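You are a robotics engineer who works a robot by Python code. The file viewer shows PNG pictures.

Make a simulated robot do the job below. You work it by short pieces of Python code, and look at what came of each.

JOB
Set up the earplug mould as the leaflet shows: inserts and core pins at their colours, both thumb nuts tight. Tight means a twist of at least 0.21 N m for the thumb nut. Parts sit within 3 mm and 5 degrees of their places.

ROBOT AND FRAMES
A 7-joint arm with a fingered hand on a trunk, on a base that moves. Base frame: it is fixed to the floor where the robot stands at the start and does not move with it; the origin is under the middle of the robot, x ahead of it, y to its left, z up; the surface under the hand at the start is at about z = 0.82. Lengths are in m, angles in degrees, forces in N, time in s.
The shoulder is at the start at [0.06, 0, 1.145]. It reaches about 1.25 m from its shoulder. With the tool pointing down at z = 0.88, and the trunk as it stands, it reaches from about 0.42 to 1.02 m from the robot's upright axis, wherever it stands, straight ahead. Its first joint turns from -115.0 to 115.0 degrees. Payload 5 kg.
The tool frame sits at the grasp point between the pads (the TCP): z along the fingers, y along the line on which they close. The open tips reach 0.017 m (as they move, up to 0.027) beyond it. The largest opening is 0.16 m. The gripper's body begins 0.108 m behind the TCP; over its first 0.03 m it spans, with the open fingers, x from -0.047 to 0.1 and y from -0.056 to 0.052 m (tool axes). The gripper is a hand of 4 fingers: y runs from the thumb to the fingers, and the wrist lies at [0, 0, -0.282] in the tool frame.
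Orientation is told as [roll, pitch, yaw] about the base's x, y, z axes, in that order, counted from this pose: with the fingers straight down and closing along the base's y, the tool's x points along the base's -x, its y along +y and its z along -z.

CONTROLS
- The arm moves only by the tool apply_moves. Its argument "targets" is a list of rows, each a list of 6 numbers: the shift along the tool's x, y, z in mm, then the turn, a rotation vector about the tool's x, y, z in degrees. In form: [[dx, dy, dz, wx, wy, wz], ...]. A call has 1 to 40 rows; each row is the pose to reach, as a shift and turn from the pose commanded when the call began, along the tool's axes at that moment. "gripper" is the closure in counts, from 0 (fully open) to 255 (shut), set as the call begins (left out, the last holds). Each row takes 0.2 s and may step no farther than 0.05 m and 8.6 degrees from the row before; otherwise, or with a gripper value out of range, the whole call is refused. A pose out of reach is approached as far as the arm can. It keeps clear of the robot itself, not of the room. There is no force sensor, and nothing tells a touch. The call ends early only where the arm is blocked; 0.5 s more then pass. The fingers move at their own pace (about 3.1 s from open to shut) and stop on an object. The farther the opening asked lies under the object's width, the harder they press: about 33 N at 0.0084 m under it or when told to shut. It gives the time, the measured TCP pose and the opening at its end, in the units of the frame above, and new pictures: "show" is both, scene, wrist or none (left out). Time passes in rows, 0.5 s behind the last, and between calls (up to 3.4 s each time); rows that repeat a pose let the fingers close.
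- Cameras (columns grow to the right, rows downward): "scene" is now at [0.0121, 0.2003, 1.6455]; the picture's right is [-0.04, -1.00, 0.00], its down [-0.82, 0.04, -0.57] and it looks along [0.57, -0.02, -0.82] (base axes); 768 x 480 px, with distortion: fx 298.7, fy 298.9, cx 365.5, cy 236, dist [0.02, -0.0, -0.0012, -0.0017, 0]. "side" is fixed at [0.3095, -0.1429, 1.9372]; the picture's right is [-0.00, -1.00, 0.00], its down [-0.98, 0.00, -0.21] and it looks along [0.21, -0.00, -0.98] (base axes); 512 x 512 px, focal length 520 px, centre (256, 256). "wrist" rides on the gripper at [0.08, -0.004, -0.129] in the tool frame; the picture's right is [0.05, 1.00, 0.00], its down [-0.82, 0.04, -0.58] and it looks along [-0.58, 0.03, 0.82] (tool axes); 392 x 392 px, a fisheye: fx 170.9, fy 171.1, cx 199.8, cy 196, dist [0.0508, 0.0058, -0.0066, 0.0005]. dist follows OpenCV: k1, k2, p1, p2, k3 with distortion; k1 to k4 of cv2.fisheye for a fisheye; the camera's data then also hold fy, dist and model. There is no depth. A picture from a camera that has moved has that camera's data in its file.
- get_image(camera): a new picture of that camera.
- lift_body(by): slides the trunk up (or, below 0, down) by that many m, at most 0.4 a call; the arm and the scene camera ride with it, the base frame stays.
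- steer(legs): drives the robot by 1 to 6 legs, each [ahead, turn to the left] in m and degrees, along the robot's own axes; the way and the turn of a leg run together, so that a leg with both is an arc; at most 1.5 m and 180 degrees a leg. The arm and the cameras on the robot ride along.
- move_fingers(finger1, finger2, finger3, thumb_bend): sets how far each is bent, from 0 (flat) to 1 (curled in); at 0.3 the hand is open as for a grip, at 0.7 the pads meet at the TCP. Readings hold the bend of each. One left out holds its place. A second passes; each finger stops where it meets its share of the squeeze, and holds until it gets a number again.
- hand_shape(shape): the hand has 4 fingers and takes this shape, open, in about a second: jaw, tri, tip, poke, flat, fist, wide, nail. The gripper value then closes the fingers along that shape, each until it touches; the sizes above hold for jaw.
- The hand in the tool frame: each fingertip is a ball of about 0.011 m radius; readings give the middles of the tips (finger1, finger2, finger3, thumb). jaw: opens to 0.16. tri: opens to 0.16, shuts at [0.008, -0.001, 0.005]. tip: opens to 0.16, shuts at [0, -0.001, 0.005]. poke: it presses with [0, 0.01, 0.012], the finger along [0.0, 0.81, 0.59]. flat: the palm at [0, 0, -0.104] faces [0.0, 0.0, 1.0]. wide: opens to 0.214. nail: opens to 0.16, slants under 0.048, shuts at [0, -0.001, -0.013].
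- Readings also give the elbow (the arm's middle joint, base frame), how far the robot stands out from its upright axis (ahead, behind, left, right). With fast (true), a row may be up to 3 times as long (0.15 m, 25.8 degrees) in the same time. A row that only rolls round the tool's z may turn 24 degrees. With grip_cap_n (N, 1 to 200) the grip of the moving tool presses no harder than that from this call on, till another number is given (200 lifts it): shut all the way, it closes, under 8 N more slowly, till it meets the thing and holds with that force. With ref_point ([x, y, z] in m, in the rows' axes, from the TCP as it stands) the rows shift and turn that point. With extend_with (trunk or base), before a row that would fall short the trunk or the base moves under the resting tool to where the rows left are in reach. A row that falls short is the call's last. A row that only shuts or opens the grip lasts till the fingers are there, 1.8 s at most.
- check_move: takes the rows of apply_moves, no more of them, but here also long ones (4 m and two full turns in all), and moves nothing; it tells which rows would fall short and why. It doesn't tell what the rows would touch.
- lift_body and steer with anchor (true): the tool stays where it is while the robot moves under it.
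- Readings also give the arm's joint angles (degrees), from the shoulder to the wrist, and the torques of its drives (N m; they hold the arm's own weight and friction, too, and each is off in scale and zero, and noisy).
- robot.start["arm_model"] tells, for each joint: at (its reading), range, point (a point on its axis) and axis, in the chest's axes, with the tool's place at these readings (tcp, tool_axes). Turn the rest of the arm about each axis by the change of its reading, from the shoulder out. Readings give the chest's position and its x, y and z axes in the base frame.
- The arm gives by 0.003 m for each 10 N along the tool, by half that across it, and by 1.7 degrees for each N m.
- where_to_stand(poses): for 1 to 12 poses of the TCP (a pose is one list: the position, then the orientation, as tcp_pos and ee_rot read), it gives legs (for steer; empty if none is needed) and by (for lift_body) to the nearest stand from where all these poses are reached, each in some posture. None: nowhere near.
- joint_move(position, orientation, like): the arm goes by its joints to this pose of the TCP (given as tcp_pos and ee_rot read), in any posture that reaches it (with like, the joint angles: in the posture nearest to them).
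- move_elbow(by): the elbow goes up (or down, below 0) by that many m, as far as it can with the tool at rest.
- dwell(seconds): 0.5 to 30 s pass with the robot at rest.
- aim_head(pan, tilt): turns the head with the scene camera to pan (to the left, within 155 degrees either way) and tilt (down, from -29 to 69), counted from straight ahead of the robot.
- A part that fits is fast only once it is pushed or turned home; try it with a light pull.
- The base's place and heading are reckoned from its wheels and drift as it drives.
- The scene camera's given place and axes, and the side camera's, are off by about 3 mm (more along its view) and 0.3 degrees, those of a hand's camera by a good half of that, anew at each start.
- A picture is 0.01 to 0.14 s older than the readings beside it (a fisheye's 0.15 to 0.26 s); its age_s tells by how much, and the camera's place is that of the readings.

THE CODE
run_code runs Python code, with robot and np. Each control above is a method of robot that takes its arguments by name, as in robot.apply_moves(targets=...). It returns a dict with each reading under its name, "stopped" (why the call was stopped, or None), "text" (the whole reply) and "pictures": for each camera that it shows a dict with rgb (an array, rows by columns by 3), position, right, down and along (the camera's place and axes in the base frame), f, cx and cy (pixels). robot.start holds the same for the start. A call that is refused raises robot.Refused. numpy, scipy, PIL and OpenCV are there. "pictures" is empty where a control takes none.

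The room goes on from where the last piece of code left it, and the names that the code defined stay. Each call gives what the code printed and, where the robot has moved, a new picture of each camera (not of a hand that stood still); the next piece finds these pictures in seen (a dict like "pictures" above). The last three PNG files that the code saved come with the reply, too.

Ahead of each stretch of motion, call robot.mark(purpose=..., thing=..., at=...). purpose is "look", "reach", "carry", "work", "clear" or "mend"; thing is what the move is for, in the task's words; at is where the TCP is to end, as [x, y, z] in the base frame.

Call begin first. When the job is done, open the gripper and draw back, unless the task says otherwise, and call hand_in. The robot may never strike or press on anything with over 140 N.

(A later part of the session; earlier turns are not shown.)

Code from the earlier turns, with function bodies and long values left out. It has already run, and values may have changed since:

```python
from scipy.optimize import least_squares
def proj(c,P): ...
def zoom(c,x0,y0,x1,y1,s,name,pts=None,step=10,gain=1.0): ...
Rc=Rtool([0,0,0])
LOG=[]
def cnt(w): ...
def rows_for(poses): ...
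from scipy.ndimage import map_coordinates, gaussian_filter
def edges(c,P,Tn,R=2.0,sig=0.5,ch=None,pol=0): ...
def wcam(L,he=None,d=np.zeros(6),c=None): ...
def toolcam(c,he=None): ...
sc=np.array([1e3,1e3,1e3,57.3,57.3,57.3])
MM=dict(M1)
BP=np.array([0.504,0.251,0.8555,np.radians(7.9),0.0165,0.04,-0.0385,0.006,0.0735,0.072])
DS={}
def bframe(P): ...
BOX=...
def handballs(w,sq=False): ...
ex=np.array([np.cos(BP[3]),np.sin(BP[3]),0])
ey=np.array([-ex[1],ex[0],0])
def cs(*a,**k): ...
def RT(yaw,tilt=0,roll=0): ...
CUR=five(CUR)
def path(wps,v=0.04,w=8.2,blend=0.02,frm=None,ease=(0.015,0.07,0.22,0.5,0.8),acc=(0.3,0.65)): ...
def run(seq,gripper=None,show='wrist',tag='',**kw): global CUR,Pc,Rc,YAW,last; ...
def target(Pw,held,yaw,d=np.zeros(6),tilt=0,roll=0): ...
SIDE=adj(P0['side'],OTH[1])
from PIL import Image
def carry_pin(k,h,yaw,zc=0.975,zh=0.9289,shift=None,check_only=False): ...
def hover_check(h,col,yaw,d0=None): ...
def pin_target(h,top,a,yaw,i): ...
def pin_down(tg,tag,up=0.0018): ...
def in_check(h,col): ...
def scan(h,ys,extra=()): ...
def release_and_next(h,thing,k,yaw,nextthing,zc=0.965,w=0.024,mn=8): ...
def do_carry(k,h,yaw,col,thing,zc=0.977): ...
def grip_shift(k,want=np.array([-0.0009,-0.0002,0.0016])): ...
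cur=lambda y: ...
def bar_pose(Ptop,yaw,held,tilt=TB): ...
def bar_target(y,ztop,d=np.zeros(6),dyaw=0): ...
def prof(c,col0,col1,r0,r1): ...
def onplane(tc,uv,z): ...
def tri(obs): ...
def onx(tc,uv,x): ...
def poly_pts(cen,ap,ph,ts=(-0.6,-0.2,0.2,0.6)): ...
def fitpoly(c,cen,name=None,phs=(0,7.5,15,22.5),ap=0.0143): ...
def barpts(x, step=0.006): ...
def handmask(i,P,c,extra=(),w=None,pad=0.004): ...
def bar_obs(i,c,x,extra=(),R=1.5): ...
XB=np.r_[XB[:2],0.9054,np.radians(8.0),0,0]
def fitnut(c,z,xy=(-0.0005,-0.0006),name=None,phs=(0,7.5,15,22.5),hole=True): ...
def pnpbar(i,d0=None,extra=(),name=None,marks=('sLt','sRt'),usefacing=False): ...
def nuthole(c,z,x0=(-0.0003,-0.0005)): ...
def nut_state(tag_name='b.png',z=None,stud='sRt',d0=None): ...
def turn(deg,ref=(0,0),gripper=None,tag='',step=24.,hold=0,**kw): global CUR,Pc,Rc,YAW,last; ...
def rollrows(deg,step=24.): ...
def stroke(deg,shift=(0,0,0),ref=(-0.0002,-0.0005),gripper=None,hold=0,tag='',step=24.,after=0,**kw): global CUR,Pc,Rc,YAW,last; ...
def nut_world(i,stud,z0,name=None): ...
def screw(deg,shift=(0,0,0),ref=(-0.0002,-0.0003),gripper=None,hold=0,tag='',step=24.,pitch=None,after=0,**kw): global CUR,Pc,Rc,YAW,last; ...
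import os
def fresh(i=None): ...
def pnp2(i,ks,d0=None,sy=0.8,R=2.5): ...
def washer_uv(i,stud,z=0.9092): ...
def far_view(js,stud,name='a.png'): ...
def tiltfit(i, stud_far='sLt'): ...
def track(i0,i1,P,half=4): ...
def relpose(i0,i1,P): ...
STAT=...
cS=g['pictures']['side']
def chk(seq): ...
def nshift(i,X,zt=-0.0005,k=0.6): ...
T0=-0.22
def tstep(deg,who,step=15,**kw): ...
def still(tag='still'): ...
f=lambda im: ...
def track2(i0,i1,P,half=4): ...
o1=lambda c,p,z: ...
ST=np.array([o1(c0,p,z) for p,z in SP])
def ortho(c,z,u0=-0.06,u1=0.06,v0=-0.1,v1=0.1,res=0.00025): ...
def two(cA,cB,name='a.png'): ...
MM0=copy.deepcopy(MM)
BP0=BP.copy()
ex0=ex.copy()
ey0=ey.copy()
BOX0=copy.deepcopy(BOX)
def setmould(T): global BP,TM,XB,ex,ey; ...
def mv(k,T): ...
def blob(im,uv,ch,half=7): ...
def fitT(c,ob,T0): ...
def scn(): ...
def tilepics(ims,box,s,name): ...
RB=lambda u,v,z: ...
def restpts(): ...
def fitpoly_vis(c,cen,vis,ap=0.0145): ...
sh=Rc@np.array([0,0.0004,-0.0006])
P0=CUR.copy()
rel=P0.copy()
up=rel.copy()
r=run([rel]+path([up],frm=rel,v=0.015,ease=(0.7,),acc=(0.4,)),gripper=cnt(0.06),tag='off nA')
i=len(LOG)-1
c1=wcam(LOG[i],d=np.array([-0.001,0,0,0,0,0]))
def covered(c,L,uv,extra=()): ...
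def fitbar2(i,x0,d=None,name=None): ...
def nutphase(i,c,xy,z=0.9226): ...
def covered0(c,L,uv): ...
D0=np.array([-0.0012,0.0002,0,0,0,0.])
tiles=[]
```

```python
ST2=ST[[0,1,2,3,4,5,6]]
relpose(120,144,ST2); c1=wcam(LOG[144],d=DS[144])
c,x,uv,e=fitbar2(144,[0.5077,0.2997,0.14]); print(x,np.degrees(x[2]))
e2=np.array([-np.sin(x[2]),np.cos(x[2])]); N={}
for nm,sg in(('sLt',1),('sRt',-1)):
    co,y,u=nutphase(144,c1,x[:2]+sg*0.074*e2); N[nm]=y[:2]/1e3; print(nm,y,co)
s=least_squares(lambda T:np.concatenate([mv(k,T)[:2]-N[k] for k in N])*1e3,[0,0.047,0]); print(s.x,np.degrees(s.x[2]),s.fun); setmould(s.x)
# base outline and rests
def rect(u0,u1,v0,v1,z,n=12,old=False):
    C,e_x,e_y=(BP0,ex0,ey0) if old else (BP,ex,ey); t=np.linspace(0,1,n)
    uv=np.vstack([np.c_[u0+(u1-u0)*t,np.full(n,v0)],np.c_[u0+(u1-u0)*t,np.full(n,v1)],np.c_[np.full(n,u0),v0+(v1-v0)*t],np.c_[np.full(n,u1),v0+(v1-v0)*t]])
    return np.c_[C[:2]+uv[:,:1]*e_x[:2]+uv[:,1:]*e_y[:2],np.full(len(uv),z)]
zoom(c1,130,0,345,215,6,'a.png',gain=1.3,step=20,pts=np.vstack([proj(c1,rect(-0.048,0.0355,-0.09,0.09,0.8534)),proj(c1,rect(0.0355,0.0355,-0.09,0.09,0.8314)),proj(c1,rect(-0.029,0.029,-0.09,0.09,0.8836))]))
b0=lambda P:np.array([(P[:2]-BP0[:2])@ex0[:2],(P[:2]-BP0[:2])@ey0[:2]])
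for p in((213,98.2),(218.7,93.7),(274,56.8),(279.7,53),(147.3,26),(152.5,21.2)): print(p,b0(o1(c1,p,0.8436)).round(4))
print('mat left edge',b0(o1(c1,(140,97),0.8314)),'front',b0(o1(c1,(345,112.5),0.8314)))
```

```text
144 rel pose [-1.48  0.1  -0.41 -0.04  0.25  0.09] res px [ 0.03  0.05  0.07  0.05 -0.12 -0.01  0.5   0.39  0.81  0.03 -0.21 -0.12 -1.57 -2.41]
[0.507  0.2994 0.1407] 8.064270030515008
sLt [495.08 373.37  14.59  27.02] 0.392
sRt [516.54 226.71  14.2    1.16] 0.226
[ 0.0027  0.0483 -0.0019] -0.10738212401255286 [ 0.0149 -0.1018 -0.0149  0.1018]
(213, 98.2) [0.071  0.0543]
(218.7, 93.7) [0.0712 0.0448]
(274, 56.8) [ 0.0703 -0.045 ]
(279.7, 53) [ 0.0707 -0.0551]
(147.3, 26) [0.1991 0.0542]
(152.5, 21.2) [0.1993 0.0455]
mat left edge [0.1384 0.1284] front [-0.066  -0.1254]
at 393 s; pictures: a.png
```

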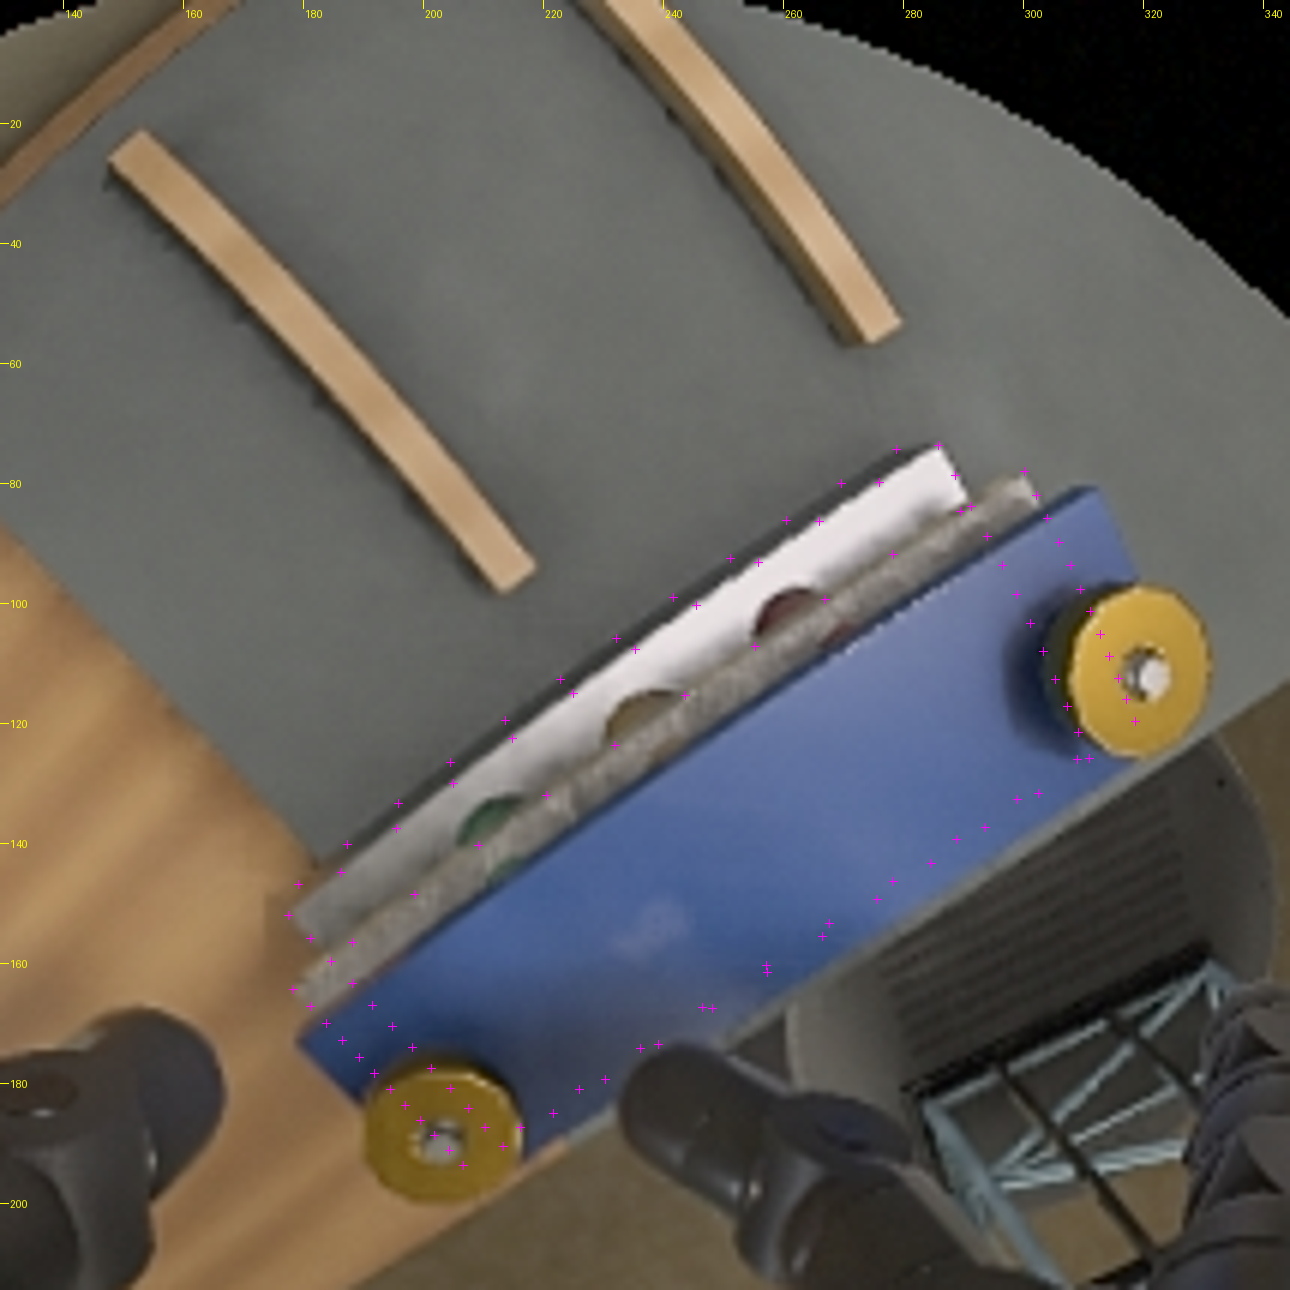

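```python
du,dv=TM[:2]@ex0[:2],TM[:2]@ey0[:2]
def setboxes(du,dv):
    BOX['rest1']=[0.0705-du,0.2-du,-0.055-dv,-0.045-dv,0.8436]; BOX['rest2']=[0.0705-du,0.2-du,0.045-dv,0.055-dv,0.8436]
    for k in('rack','sticks'): b=BOX0[k]; BOX[k]=[b[0]-du,b[1]-du,b[2]-dv,b[3]-dv,b[4]]
setboxes(du,dv)
yawB=np.degrees(BP[3])+90-360; vg=0.025-dv
Pg=np.r_[BP[:2]-0.00625*ex[:2]+vg*ey[:2],0.8530]
pB=target(Pg,[0,-0.001,0],yawB,d=np.array([-0.0012,0.0002,0,0,0,0])); print(pB)
seq=path([np.r_[pB[:2],0.952,yawB,0,0],pB],blend=[0.02],v=0.035,acc=(0.5,))
for p in seq: print(p.round(4),cs(p,0.1,n=4))
goal=pB.copy(); goal[:2]-=TM[:2]; goal[3]-=np.degrees(TM[2])
rows=rows_for([(p[:3],RT(*p[3:])) for p in seq+path([goal],frm=pB,v=0.012)])
print(robot.check_move(targets=rows)['text'])
```

```text
[   0.5031    0.2766    0.853  -261.6753    0.        0.    ]
[   0.5179    0.3575    0.952  -217.7153    0.        0.    ] 29bar/45nA/47nB/51plate
[   0.5154    0.3438    0.952  -225.146     0.        0.    ] 30bar/45nA/52plate/54sLt
[   0.5129    0.3302    0.952  -232.5767    0.        0.    ] 33bar/46nA/53plate/55sLt
[   0.5104    0.3165    0.952  -240.0073    0.        0.    ] 36bar/52nA/55plate/61sLt
[   0.5079    0.3028    0.952  -247.438     0.        0.    ] 40bar/57plate/61nB/61nA
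[   0.5054    0.2892    0.9511 -254.8686    0.        0.    ] 42bar/58plate/62nB/71sRt
[   0.5031    0.2768    0.9356 -261.5748    0.        0.    ] 29bar/43plate/50nB/60sRt
[   0.5031    0.2766    0.9039 -261.6753    0.        0.    ] 19bar/20plate/37base/47rest2
[   0.5031    0.2766    0.8785 -261.6753    0.        0.    ] 15plate/16base/19bar/25rest2
[   0.5031    0.2766    0.8627 -261.6753    0.        0.    ] 8base/13rest2/13mat/15plate
[   0.5031    0.2766    0.8557 -261.6753    0.        0.    ] 6mat/8base/9rest2/15plate
[   0.5031    0.2766    0.8535 -261.6753    0.        0.    ] 4mat/8base/9rest2/15plate
[   0.5031    0.2766    0.853  -261.6753    0.        0.    ] 4mat/8base/9rest2/15plate
every row is in reach
fingertips at the last pose, as now bent (base frame): [[0.383, 0.18, 0.868], [0.462, 0.222, 0.846], [0.375, 0.24, 0.866], [0.543, 0.234, 0.849]]
at 393 s; pictures: scene, wrist, side
```

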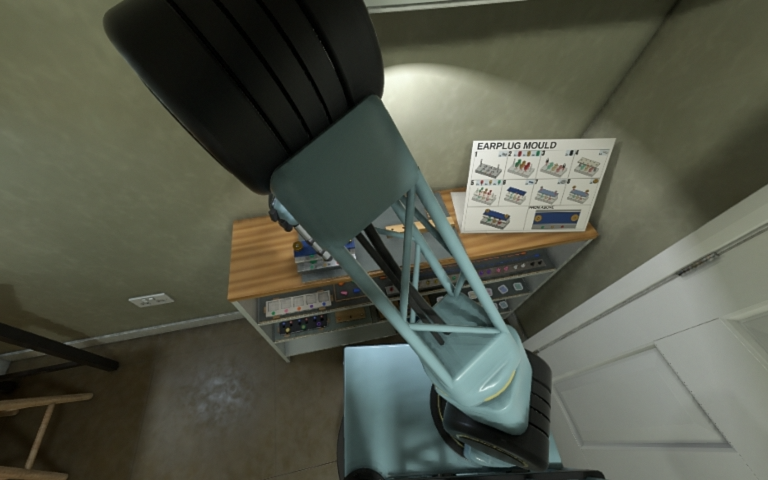

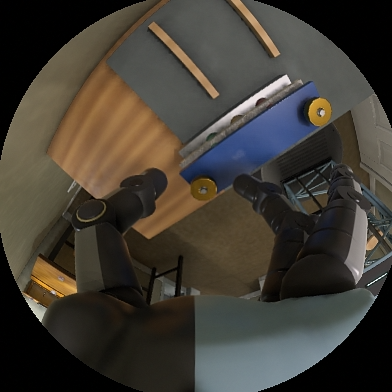

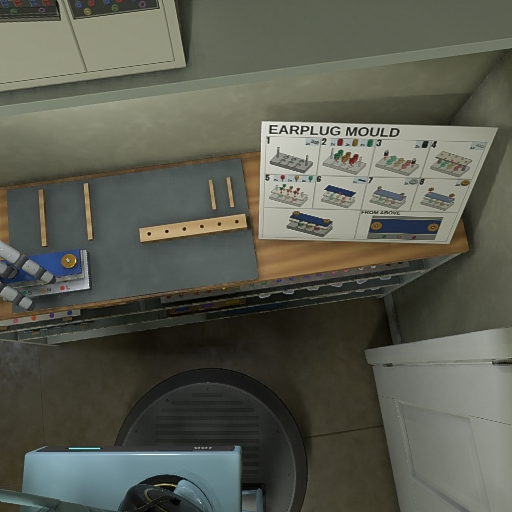

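```python
robot.mark(purpose='mend',thing='mould base',at=[float(v) for v in pB[:3]])
r=run(seq,gripper=cnt(0.1),tag='at base'); i=len(LOG)-1; iB0=i
print(r['fingertips'],r['joint torques'],r['joint angles'],r['elbow'])
DS[i]=D0.copy(); c1=wcam(LOG[i],d=DS[i])
zoom(c1,0,0,392,320,3.5,'a.png',gain=1.3,step=20,pts=np.vstack([proj(c1,rect(-0.048,0.0355,-0.09,0.09,0.8534)),proj(c1,rect(0.0705,0.1995,-0.055,-0.045,0.8436,5,True)),proj(c1,barpts(XB)[0][::2])]))
```

```text
145 at base rows 13 t 396.3 cmd [   0.5031    0.2766    0.853  -261.6753    0.        0.    ] err mm [ 2.1  0.4 -0.2] [ 0.  0. -0.] w 0.0977 [0.02, 0.45, 0.02, 0.46] 
[[0.0295, 0.1244, -0.0153], [-0.0005, 0.0601, 0.0071], [-0.0301, 0.1237, -0.0131], [0.0, -0.062, 0.0039]] [0.14, -30.83, -7.49, -7.86, 0.04, 0.19, -0.31] [-68.2, 41.7, -43.9, 124.7, 53.6, 35.0, 156.2] [0.221, 0.3236, 1.4966]
at 396 s; pictures: scene, wrist, side, a.png
```

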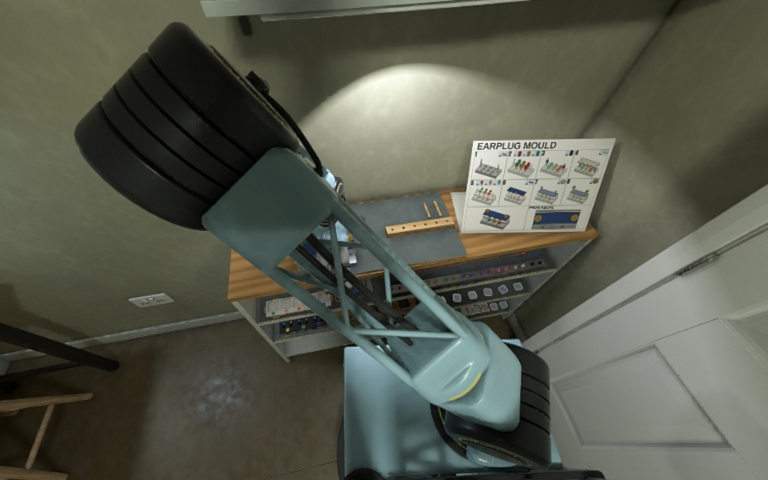

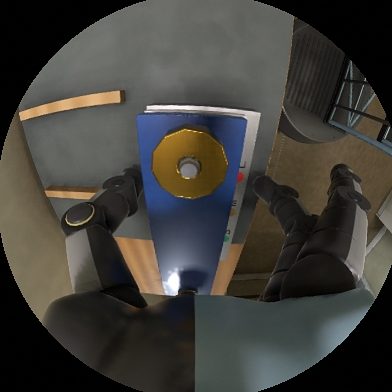

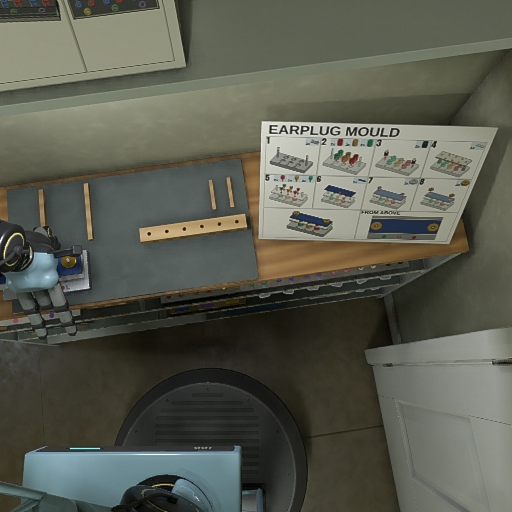

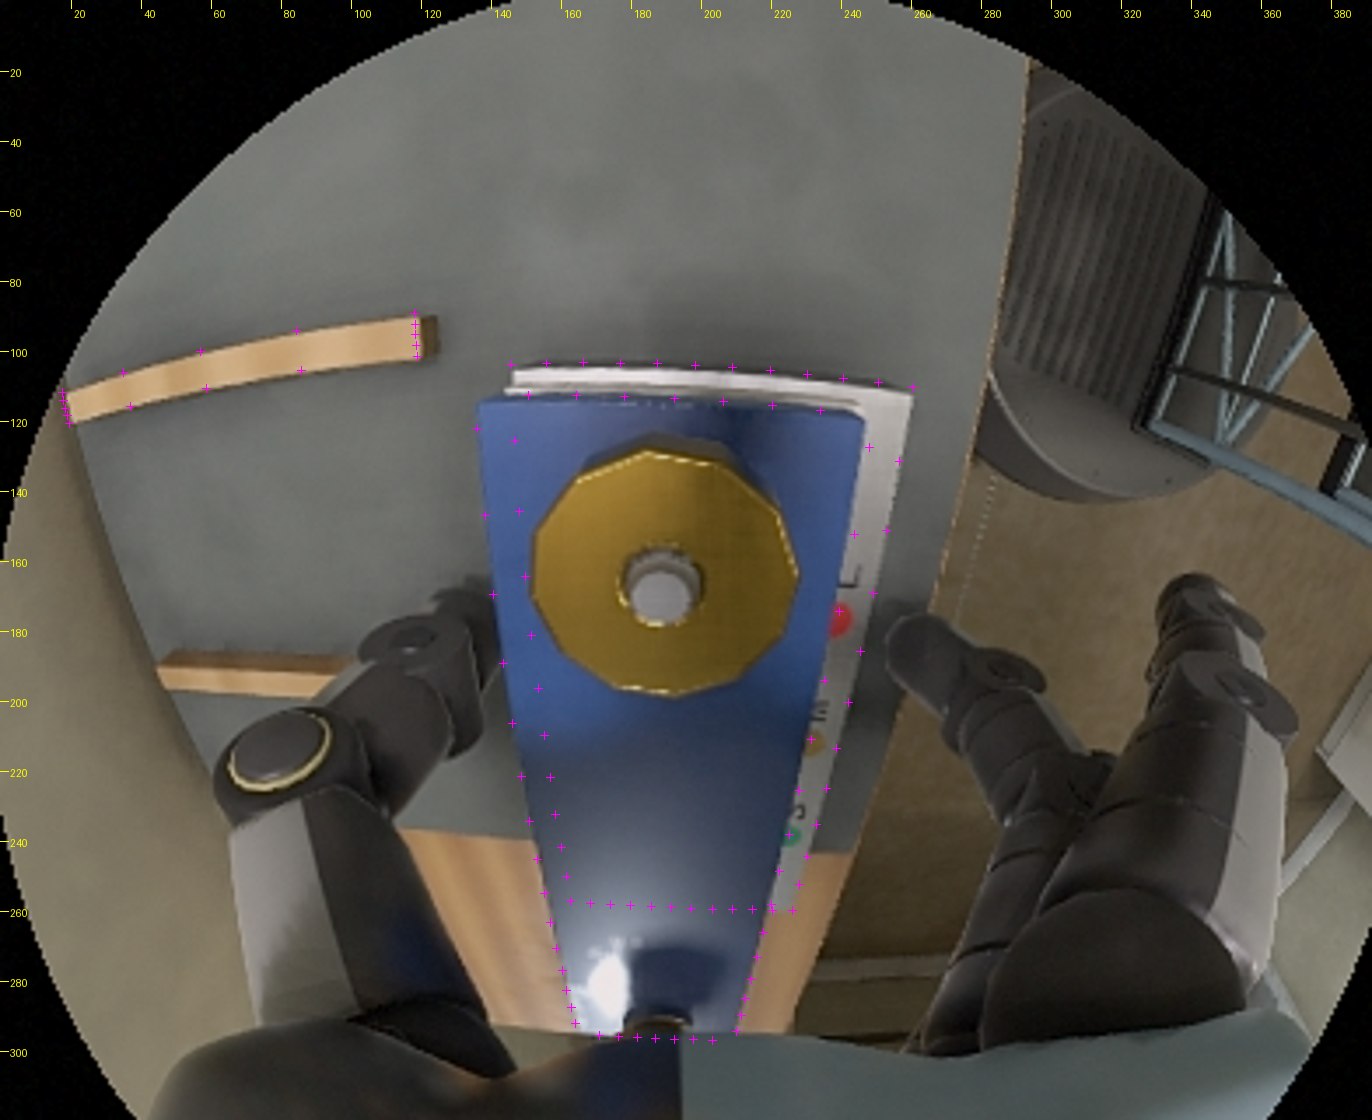

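```python
P0=CUR.copy(); goal=P0.copy(); goal[:2]-=TM[:2]+np.array([0.0002,0.0015]); goal[3]-=np.degrees(TM[2])
robot.mark(purpose='mend',thing='mould base',at=[float(v) for v in goal[:3]])
r=run([P0]*5+path([goal],v=0.010,ease=(0.15,0.4,0.7),acc=(0.3,0.65)),gripper=cnt(0.066),grip_cap_n=30,tag='slide home'); i=len(LOG)-1
print(r['fingertips'],r['joint torques'])
DS[i]=D0.copy()
c0b=wcam(LOG[iB0],d=DS[iB0])
relpose(104,i,STAT[[0,1,2,3,4,5,6]])
c1=wcam(LOG[i],d=DS[i]); TMs=TM.copy(); setmould([0,0,0])
zoom(c1,0,0,392,320,3.5,'a.png',gain=1.3,step=20,pts=np.vstack([proj(c1,rect(-0.048,0.0355,-0.09,0.09,0.8534)),proj(c1,rect(0.0705,0.1995,-0.055,-0.045,0.8436,5,True)),proj(c1,[MM['sRt'],MM['dR'],MM['dY'],MM['dG']])]))
```

```text
146 slide home rows 13 t 400.0 cmd [   0.5002    0.2268    0.853  -261.5679    0.        0.    ] err mm [ 0.3  3.7 -0.1] [ 0.2  0.  -0.1] w 0.0763 [0.28, 0.52, 0.19, 0.5] 
[[0.03, 0.094, 0.0042], [0.0001, 0.0466, 0.0056], [-0.0303, 0.1022, 0.002], [0.0002, -0.0529, 0.0034]] [5.0, -26.9, -11.04, -2.94, -1.37, -0.74, -0.32]
146 rel pose [-3.45  3.06  2.65 -0.54  0.44  0.02] res px [-0.02  0.03 -3.12 -0.54  0.13 -0.17  0.19  2.9   0.97  0.28 -0.27  0.02 -0.05 -0.07]
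at 400 s; pictures: scene, wrist, side, a.png
```

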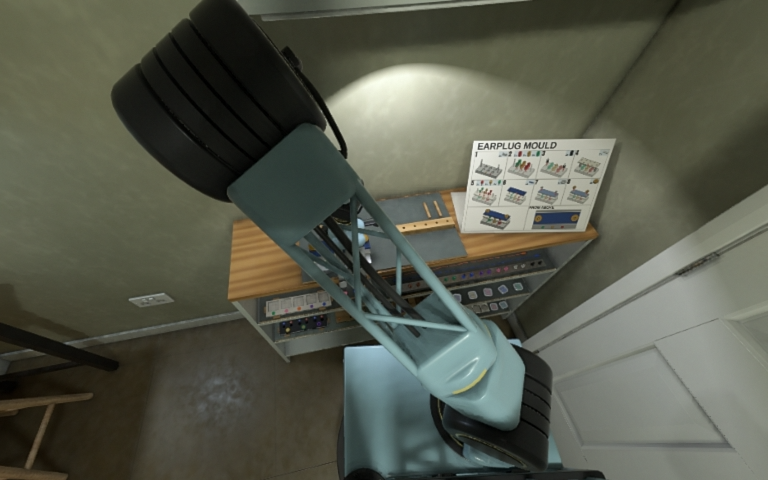

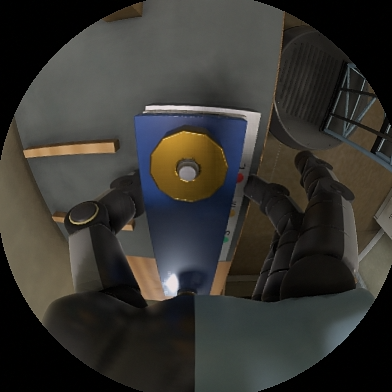

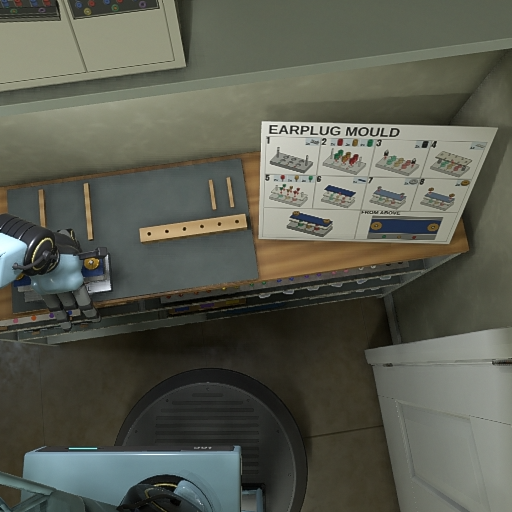

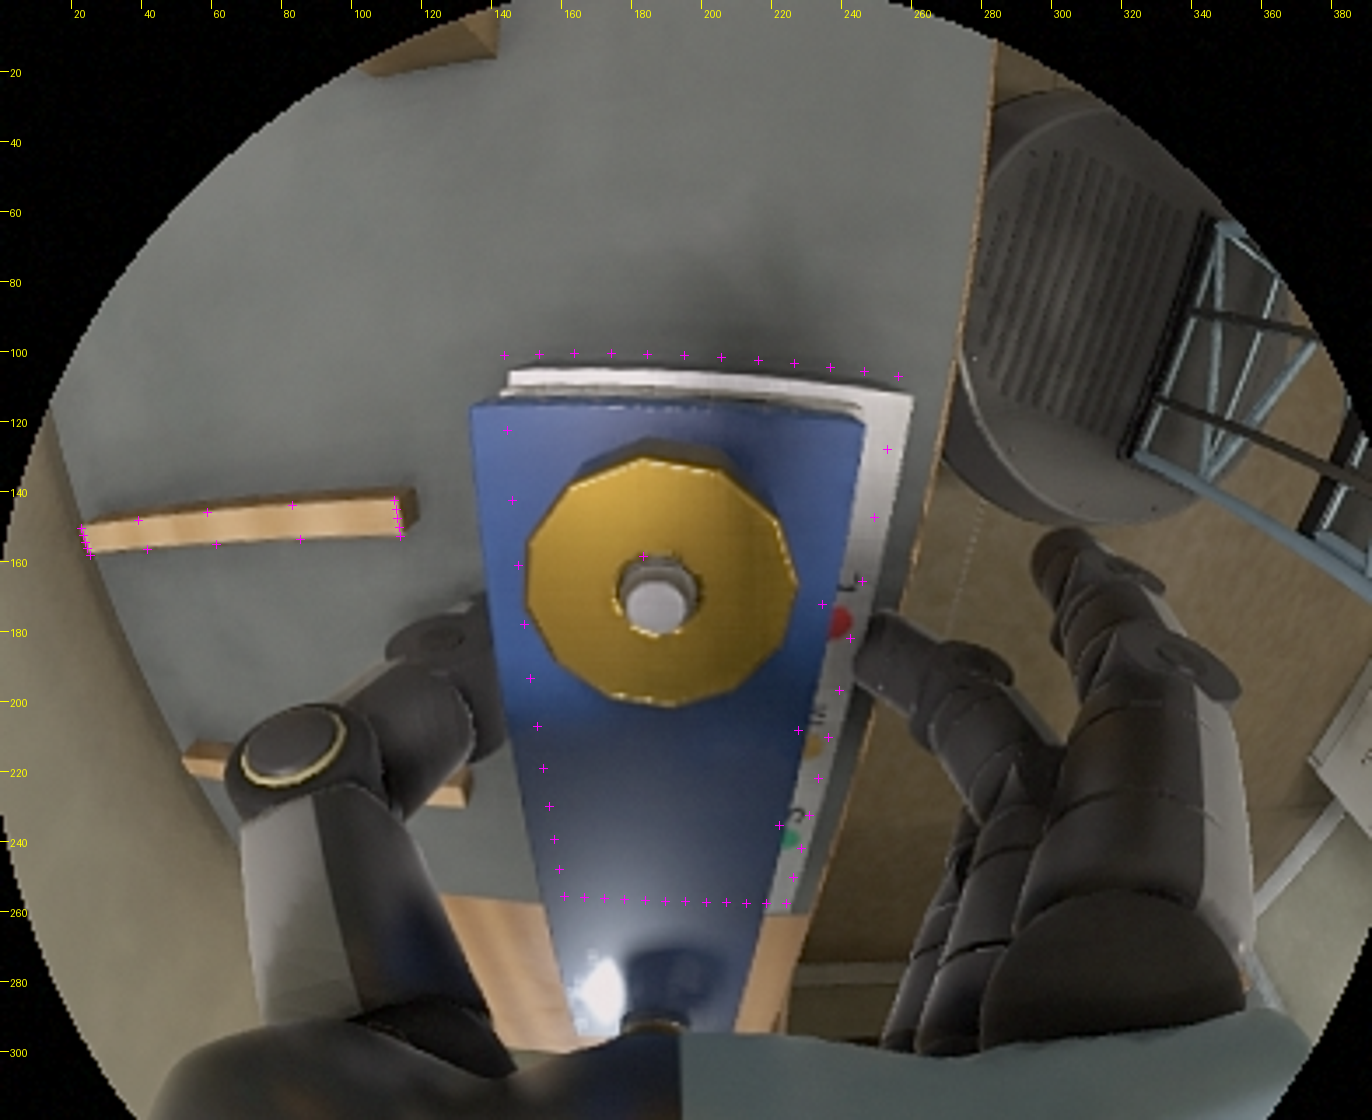

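```python
a=cS['rgb'].astype(float); b=robot.get_image(camera='side')['pictures']['side']['rgb'].astype(float)
def shift2(a,b,x0,y0,x1,y1):
    gy,gx=np.mgrid[y0:y1:0.5,x0:x1:0.5]; smp=lambda g,dx,dy:np.stack([map_coordinates(g[...,k],[gy+dy,gx+dx],order=3) for k in range(3)],-1)
    A=smp(a,0,0); s=least_squares(lambda y:((lambda B:(B-B.mean())*y[2]-(A-A.mean()))(smp(b,y[0],y[1]))).ravel()/10,[0,0,1.],loss='soft_l1'); return s.x[:2]
for nm,bx,z in(('corner near',(106,286,119,296),0.8534),('corner far',(105,247,116,257),0.88),('rack',(136,226,150,244),0.8567)):
    s=shift2(a,b,*bx); p=np.array([(bx[0]+bx[2])/2,(bx[1]+bx[3])/2]); dW=o1(SIDE,p+s,z)-o1(SIDE,p,z); print(nm,s.round(2),(dW*1e3).round(1))
tilepics([a,b],(75,240,130,305),14,'a.png')
# wrist: pose from rest1's outline with tight priors
def restfit(i,d0):
    d=d0.copy(); P=np.vstack([rect(0.0705,0.1995,-0.055,-0.045,0.8436,14,True)[j] for j in list(range(1,13))+list(range(15,27))+list(range(31,39,2))]); Tn=np.array([ex0]*24+[ey0]*4)
    for it in range(3):
        c=wcam(LOG[i],d=d); uv,n,st=edges(c,P,Tn,R=2.5 if it==0 else 1.3)
        s=least_squares(lambda y:np.r_[((proj(wcam(LOG[i],d=y),P)-uv)*n).sum(1)/0.3,(y-d0)[:3]/[0.003,0.003,0.0004],(y-d0)[3:]/np.radians([0.2,0.2,0.15])],d,loss='soft_l1',x_scale=1e-3); d=s.x
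    return d
for j in (145,146):
    d=restfit(j,D0+np.array([0,0.003*(j==146),0,0,0,0])); c=wcam(LOG[j],d=d); px=(188.8,168.7) if j==145 else (187.4,172.3)
    print(j,(d*sc).round(2),'stud R',o1(c,px,0.9258).round(4),'orig',MM0['sRt'].round(4))
```

```text
corner near [-1.33  0.05] [-0.1  2.8  0. ]
corner far [-0.92  3.48] [-7.4  1.5  0. ]
rack [-0.01 -0.25] [0.6 0.  0. ]
145 [-0.49 -0.54  0.36 -0.06 -0.26  0.08] stud R [0.5163 0.2265 0.9258] orig [0.514  0.1785 0.9258]
146 [-1.85  4.24  0.15  0.03 -0.1   0.02] stud R [0.5126 0.1828 0.9258] orig [0.514  0.1785 0.9258]
at 400 s; pictures: a.png
```

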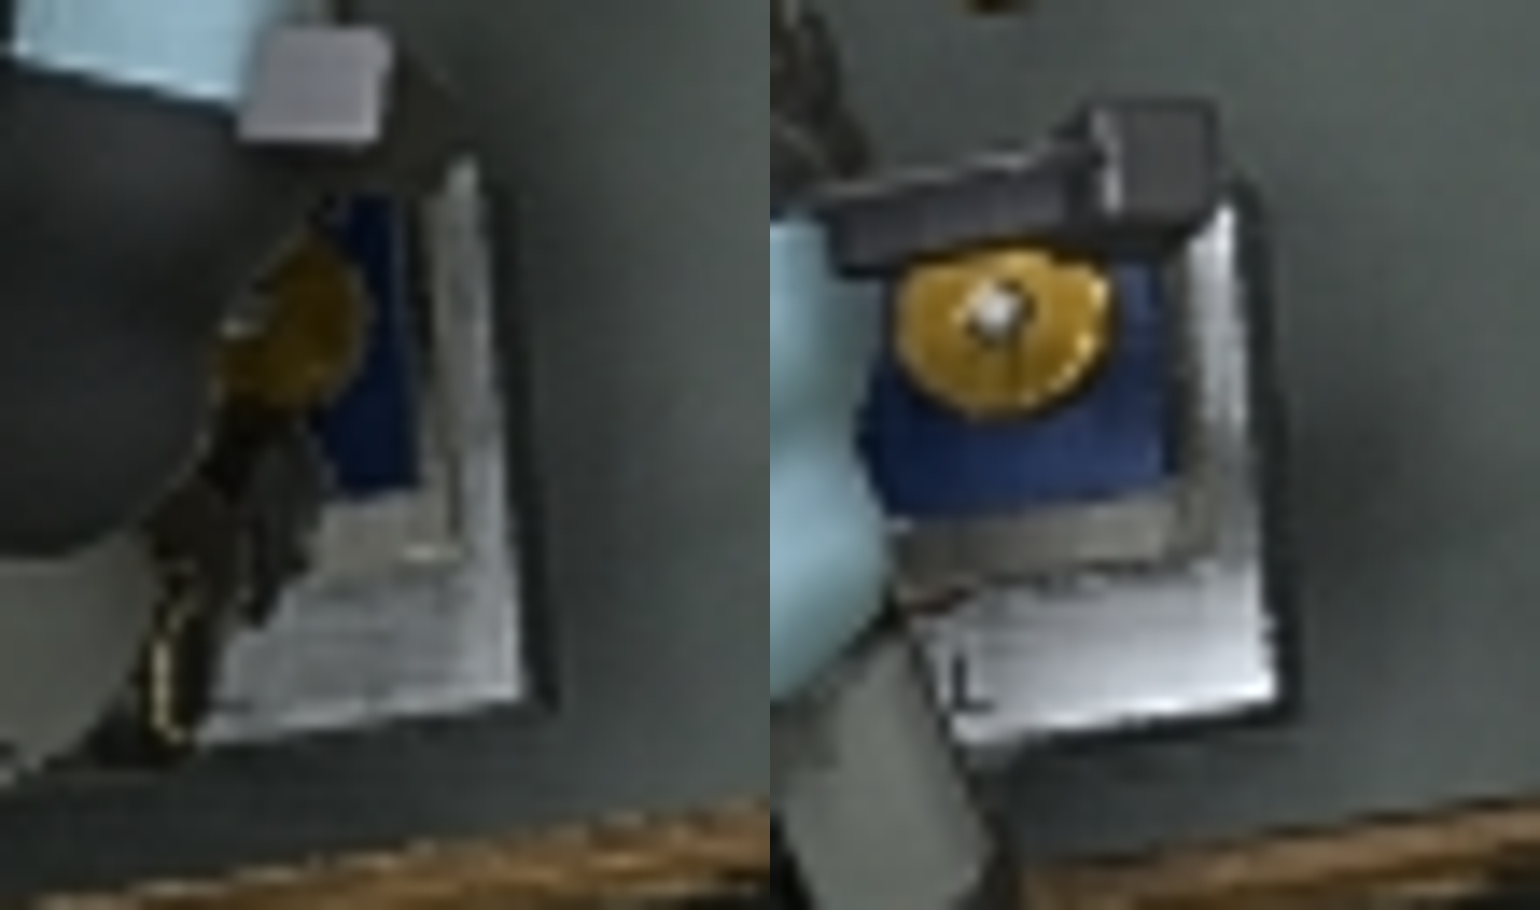

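```python
P0=CUR.copy(); goal=P0.copy(); goal[:2]+=np.array([0.0010,-0.0034])
robot.mark(purpose='mend',thing='mould base',at=[float(v) for v in goal[:3]])
r=run([(P0+goal)/2,goal],tag='slide home'); i=len(LOG)-1
b=robot.get_image(camera='side')['pictures']['side']['rgb'].astype(float)
for nm,bx,z in(('corner near',(106,286,119,296),0.8534),('rack',(136,226,150,244),0.8567)):
    s=shift2(a,b,*bx); p=np.array([(bx[0]+bx[2])/2,(bx[1]+bx[3])/2]); dW=o1(SIDE,p+s,z)-o1(SIDE,p,z); print(nm,s.round(2),(dW*1e3).round(1))
d=restfit(i,D0+np.array([0,0.0035,0,0,0,0])); DS[i]=d; c=wcam(LOG[i],d=d)
co,y,u=nutphase(i,c,MM0['sRt'][:2]); print((d*sc).round(2),'nut R',y,co,MM0['sRt'])
zoom(c,130,90,270,230,7,'a.png',gain=1.3,pts=np.vstack([u,proj(c,[MM0['sRt'],MM0['dR']]),proj(c,rect(-0.048,0.0355,-0.09,0.09,0.8534))]))
```

```text
147 slide home rows 2 t 400.6 cmd [   0.5012    0.2234    0.853  -261.5679    0.        0.    ] err mm [-0.3  5.8 -1.8] [ 0.2  0.  -0.1] w 0.0763 [0.28, 0.52, 0.19, 0.5] 
corner near [-0.19 -0.04] [0.1 0.4 0. ]
rack [-0.01 -0.27] [0.6 0.  0. ]
[-2.79  5.72  0.19  0.03 -0.13  0.02] nut R [513.83 178.55  14.48   0.85] 1.027 [0.514  0.1785 0.9258]
at 401 s; pictures: scene, wrist, side, a.png
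```

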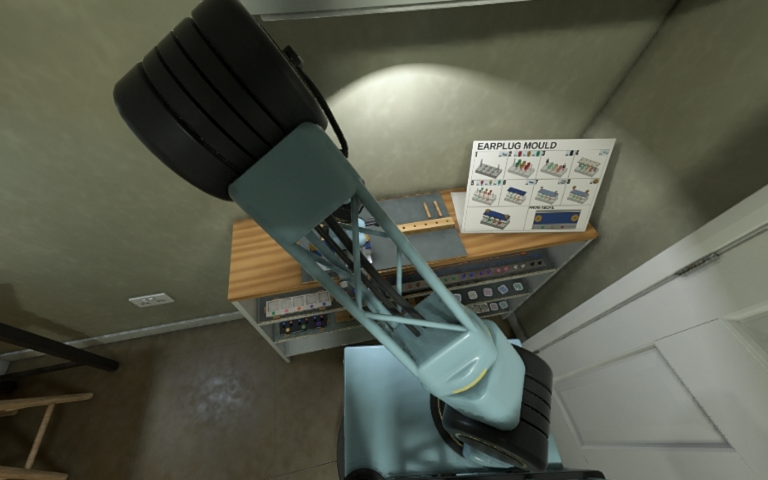

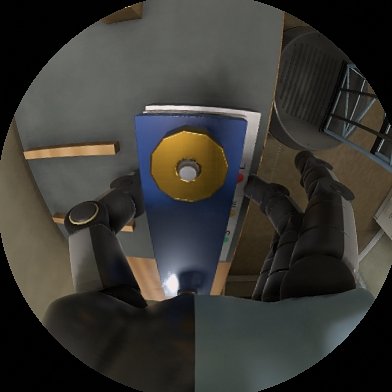

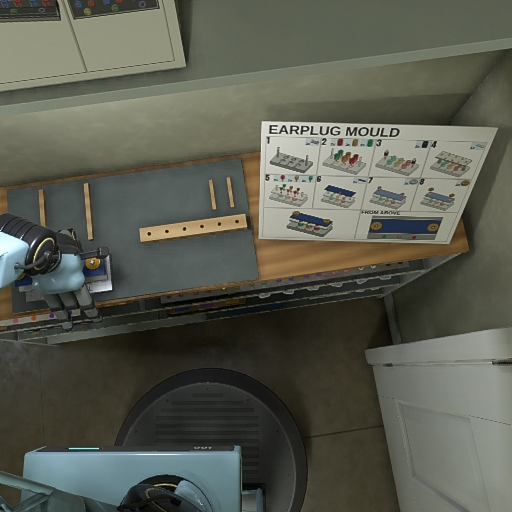

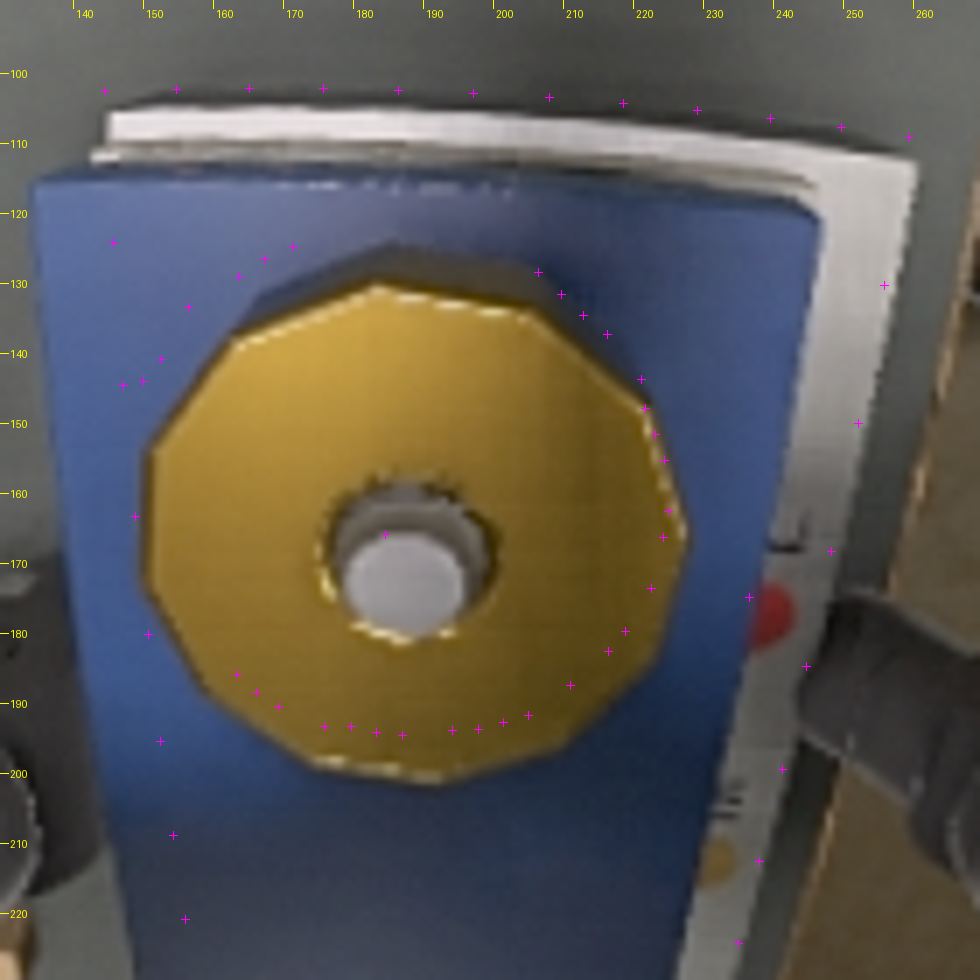

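```python
P0=CUR.copy(); e1=P0.copy(); e1[:3]+=[-0.0005,0.002,0.0005]; e2_=P0.copy(); e2_[:3]+=[-0.001,0.0045,0.001]
up=e2_.copy(); up[2]=0.975; end=np.r_[0.435,0.225,1.03,P0[3],0,0]
setboxes(0,0)
seq=[e1,e2_,e2_,e2_]+path([up,end],frm=e2_,blend=[0.02],v=0.035,acc=(0.25,0.55),ease=(0.15,0.45,0.8))
print([cs(p,0.106,skip=('mat',)) for p in seq])
t=robot.check_move(targets=rows_for([(p[:3],RT(*p[3:])) for p in seq]))['text']; print(t)
if t.startswith('every row'):
    robot.mark(purpose='clear',thing='mould',at=[float(v) for v in end[:3]])
    r=run(seq,gripper=cnt(0.106),tag='draw back'); i=len(LOG)-1
    Image.fromarray(r['pictures']['wrist']['rgb']).resize((1176,1176),Image.BICUBIC).save('a.png')
```

```text
['10rest1', '11base', '11base', '11base', '12base', '18plate', '22bar', '38bar', '61bar', '74nB', '87nB', '96nB', '99nB']
every row is in reach
fingertips at the last pose, as now bent (base frame): [[0.347, 0.182, 1.026], [0.389, 0.218, 1.024], [0.33, 0.24, 1.028], [0.488, 0.233, 1.026]]
148 draw back rows 13 t 406.3 cmd [   0.435     0.225     1.03   -261.5679    0.        0.    ] err mm [0.2 0.6 0.4] [ 0.1 -0.2 -0.1] w 0.1059 [0.02, 0.44, 0.02, 0.44]
at 406 s; pictures: scene, wrist, side, a.png
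```

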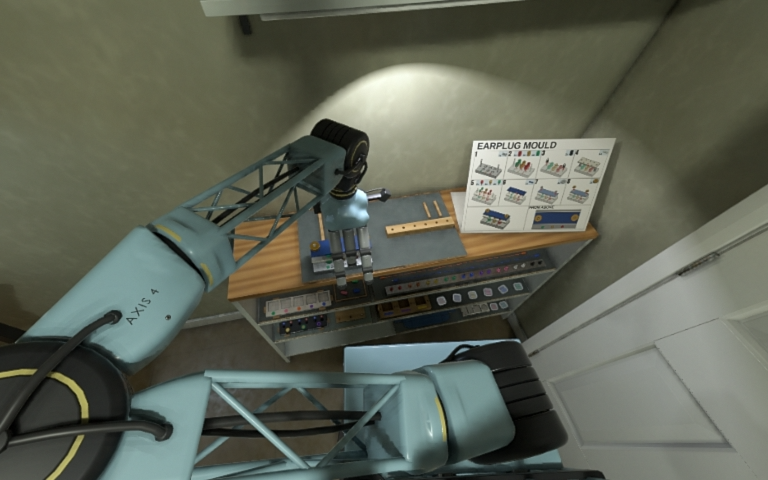

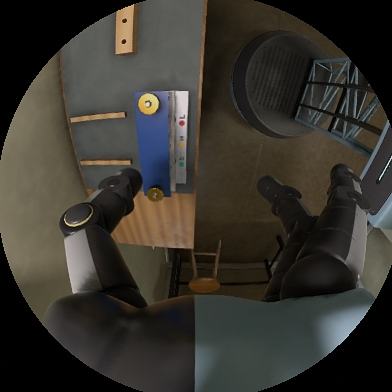

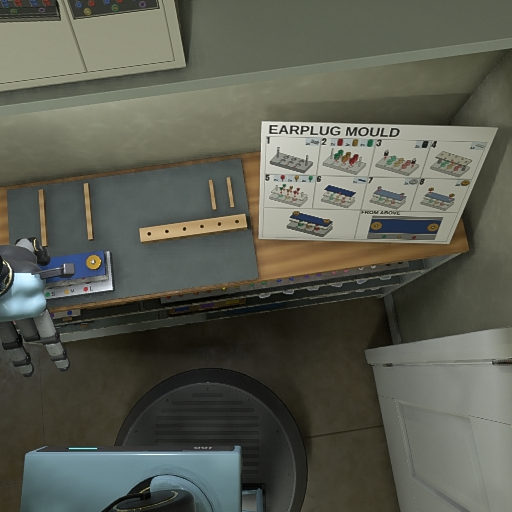

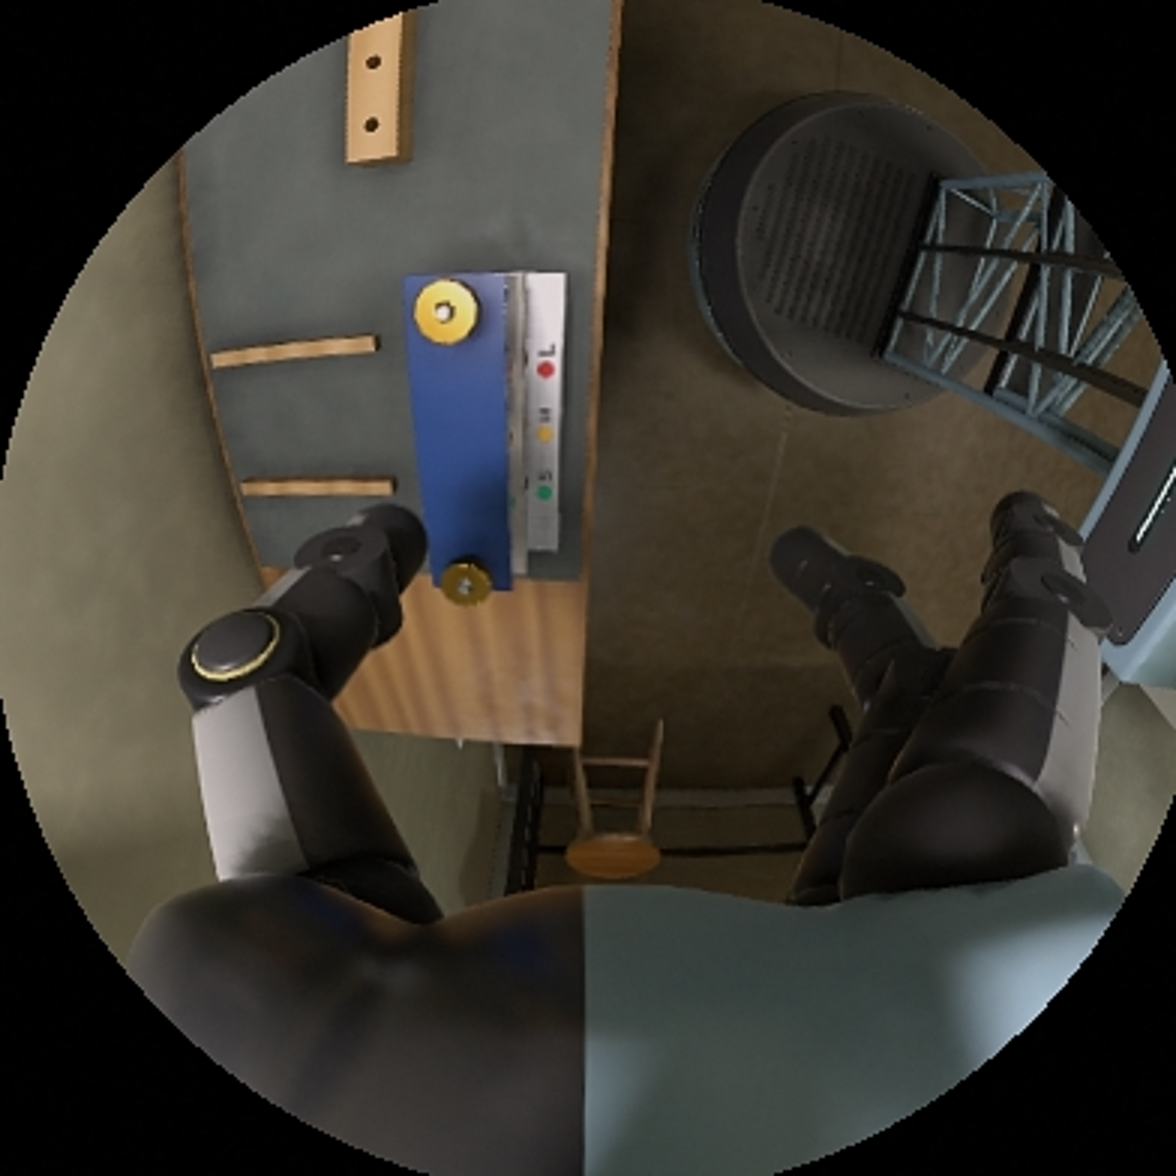

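```python
i=len(LOG)-1
DS[i]=D0.copy(); relpose(104,i,STAT[[0,1,2,3,4,5,6,7]]); c=wcam(LOG[i],d=DS[i]); im=c['rgb']
ob={'dR':blob(im,proj(c,[MM0['dR']])[0],(1,-.5,-.5),5),'dY':blob(im,proj(c,[MM0['dY']])[0],(.5,.5,-1),5),'dG':blob(im,proj(c,[MM0['dG']])[0],(-1,1,0),5)}
Ns={}
for k in('sRt','sLt'):
    b=fitpoly_vis(c,np.r_[MM0[k][:2],0.9226],lambda uv:np.ones(len(uv)),ap=0.0144)[0]; Ns[k]=b; print(k,b[0],b[1],MM0[k][:2]*1e3)
T=fitT(c,ob,[0,0,0]); 
s=least_squares(lambda T:np.r_[np.concatenate([mv(k,T)[:2]*1e3-Ns[k][1][:2] for k in Ns]),np.concatenate([(mv(k,T)-o1(c,ob[k],MM0[k][2]))[:2]*1e3 for k in ob])],[0,0,0]); print('mould',s.x[:2]*1e3,np.degrees(s.x[2]),s.fun.round(1)); setmould(s.x)
_,x,uv,e=fitbar2(i,[XB[0],XB[1],XB[3]]); print('bar u,v',bframe(np.r_[x[:2],0])*1e3,'deg',np.degrees(x[2]-BP[3]),e)
zoom(c,125,80,200,210,10,'a.png',gain=1.3,pts=np.vstack([proj(c,rect(-0.048,0.0355,-0.09,0.09,0.8534,7)),proj(c,rect(-0.029,-0.029,-0.09,0.09,0.8836,7)),proj(c,rect(-0.025,0.025,-0.09,0.09,0.9052,7)),proj(c,[MM['sRt'],MM['sLt']])]))
b=robot.get_image(camera='side')['pictures']['side']['rgb'].astype(float)
for nm,bx,z in(('corner near',(106,286,119,296),0.8534),('rack',(136,226,150,244),0.8567),('rest',(80,180,95,195),0.8436)):
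    s2=shift2(a,b,*bx); p=np.array([(bx[0]+bx[2])/2,(bx[1]+bx[3])/2]); dW=o1(SIDE,p+s2,z)-o1(SIDE,p,z); print(nm,s2.round(2),(dW*1e3).round(1))
s0=robot.start['pictures']['side']['rgb']
tilepics([s0,b],(0,110,500,330),2,'b.png')
cj=wcam(LOG[142],d=DS[142]); zoom(cj,175,125,340,200,9,'c.png',gain=1.5)
```

```text
148 rel pose [-1.38  2.17 -2.12 -0.44 -0.32 -0.24] res px [-0.   -0.   -0.03 -0.02  0.1   0.01 -0.01 -0.19  0.09  0.22 -0.01 -0.06  0.04  0.31 -0.73 -0.08]
sRt 0.234 [513.42 178.86  13.85   0.09] [513.9845 178.5255]
sLt 0.712 [492.98 323.1   14.47  31.88] [492.2798 324.9415]
T [ 0.0004 -0.001  -0.009 ] deg -0.52 res [-0.01 -0.22  0.03  0.06 -0.03  0.2 ] shift 0.001 u,v 0.0003 -0.001
mould [ 0.2763 -0.8432] -0.36863366446025136 [ 0.4 -1.2  0.   1.1  0.  -0.4 -0.2  0.1 -0.2  0.4]
bar u,v [ 0.3328 -1.3429] deg 0.08006980159784009 0.07305196371197756
corner near [ 0.46 -0.19] [ 0.4 -0.9  0. ]
rack [-0.03 -0.27] [0.6 0.1 0. ]
rest [ 0.08 -0.58] [ 1.4 -0.1  0. ]
at 406 s; pictures: a.png, b.png, c.png
```

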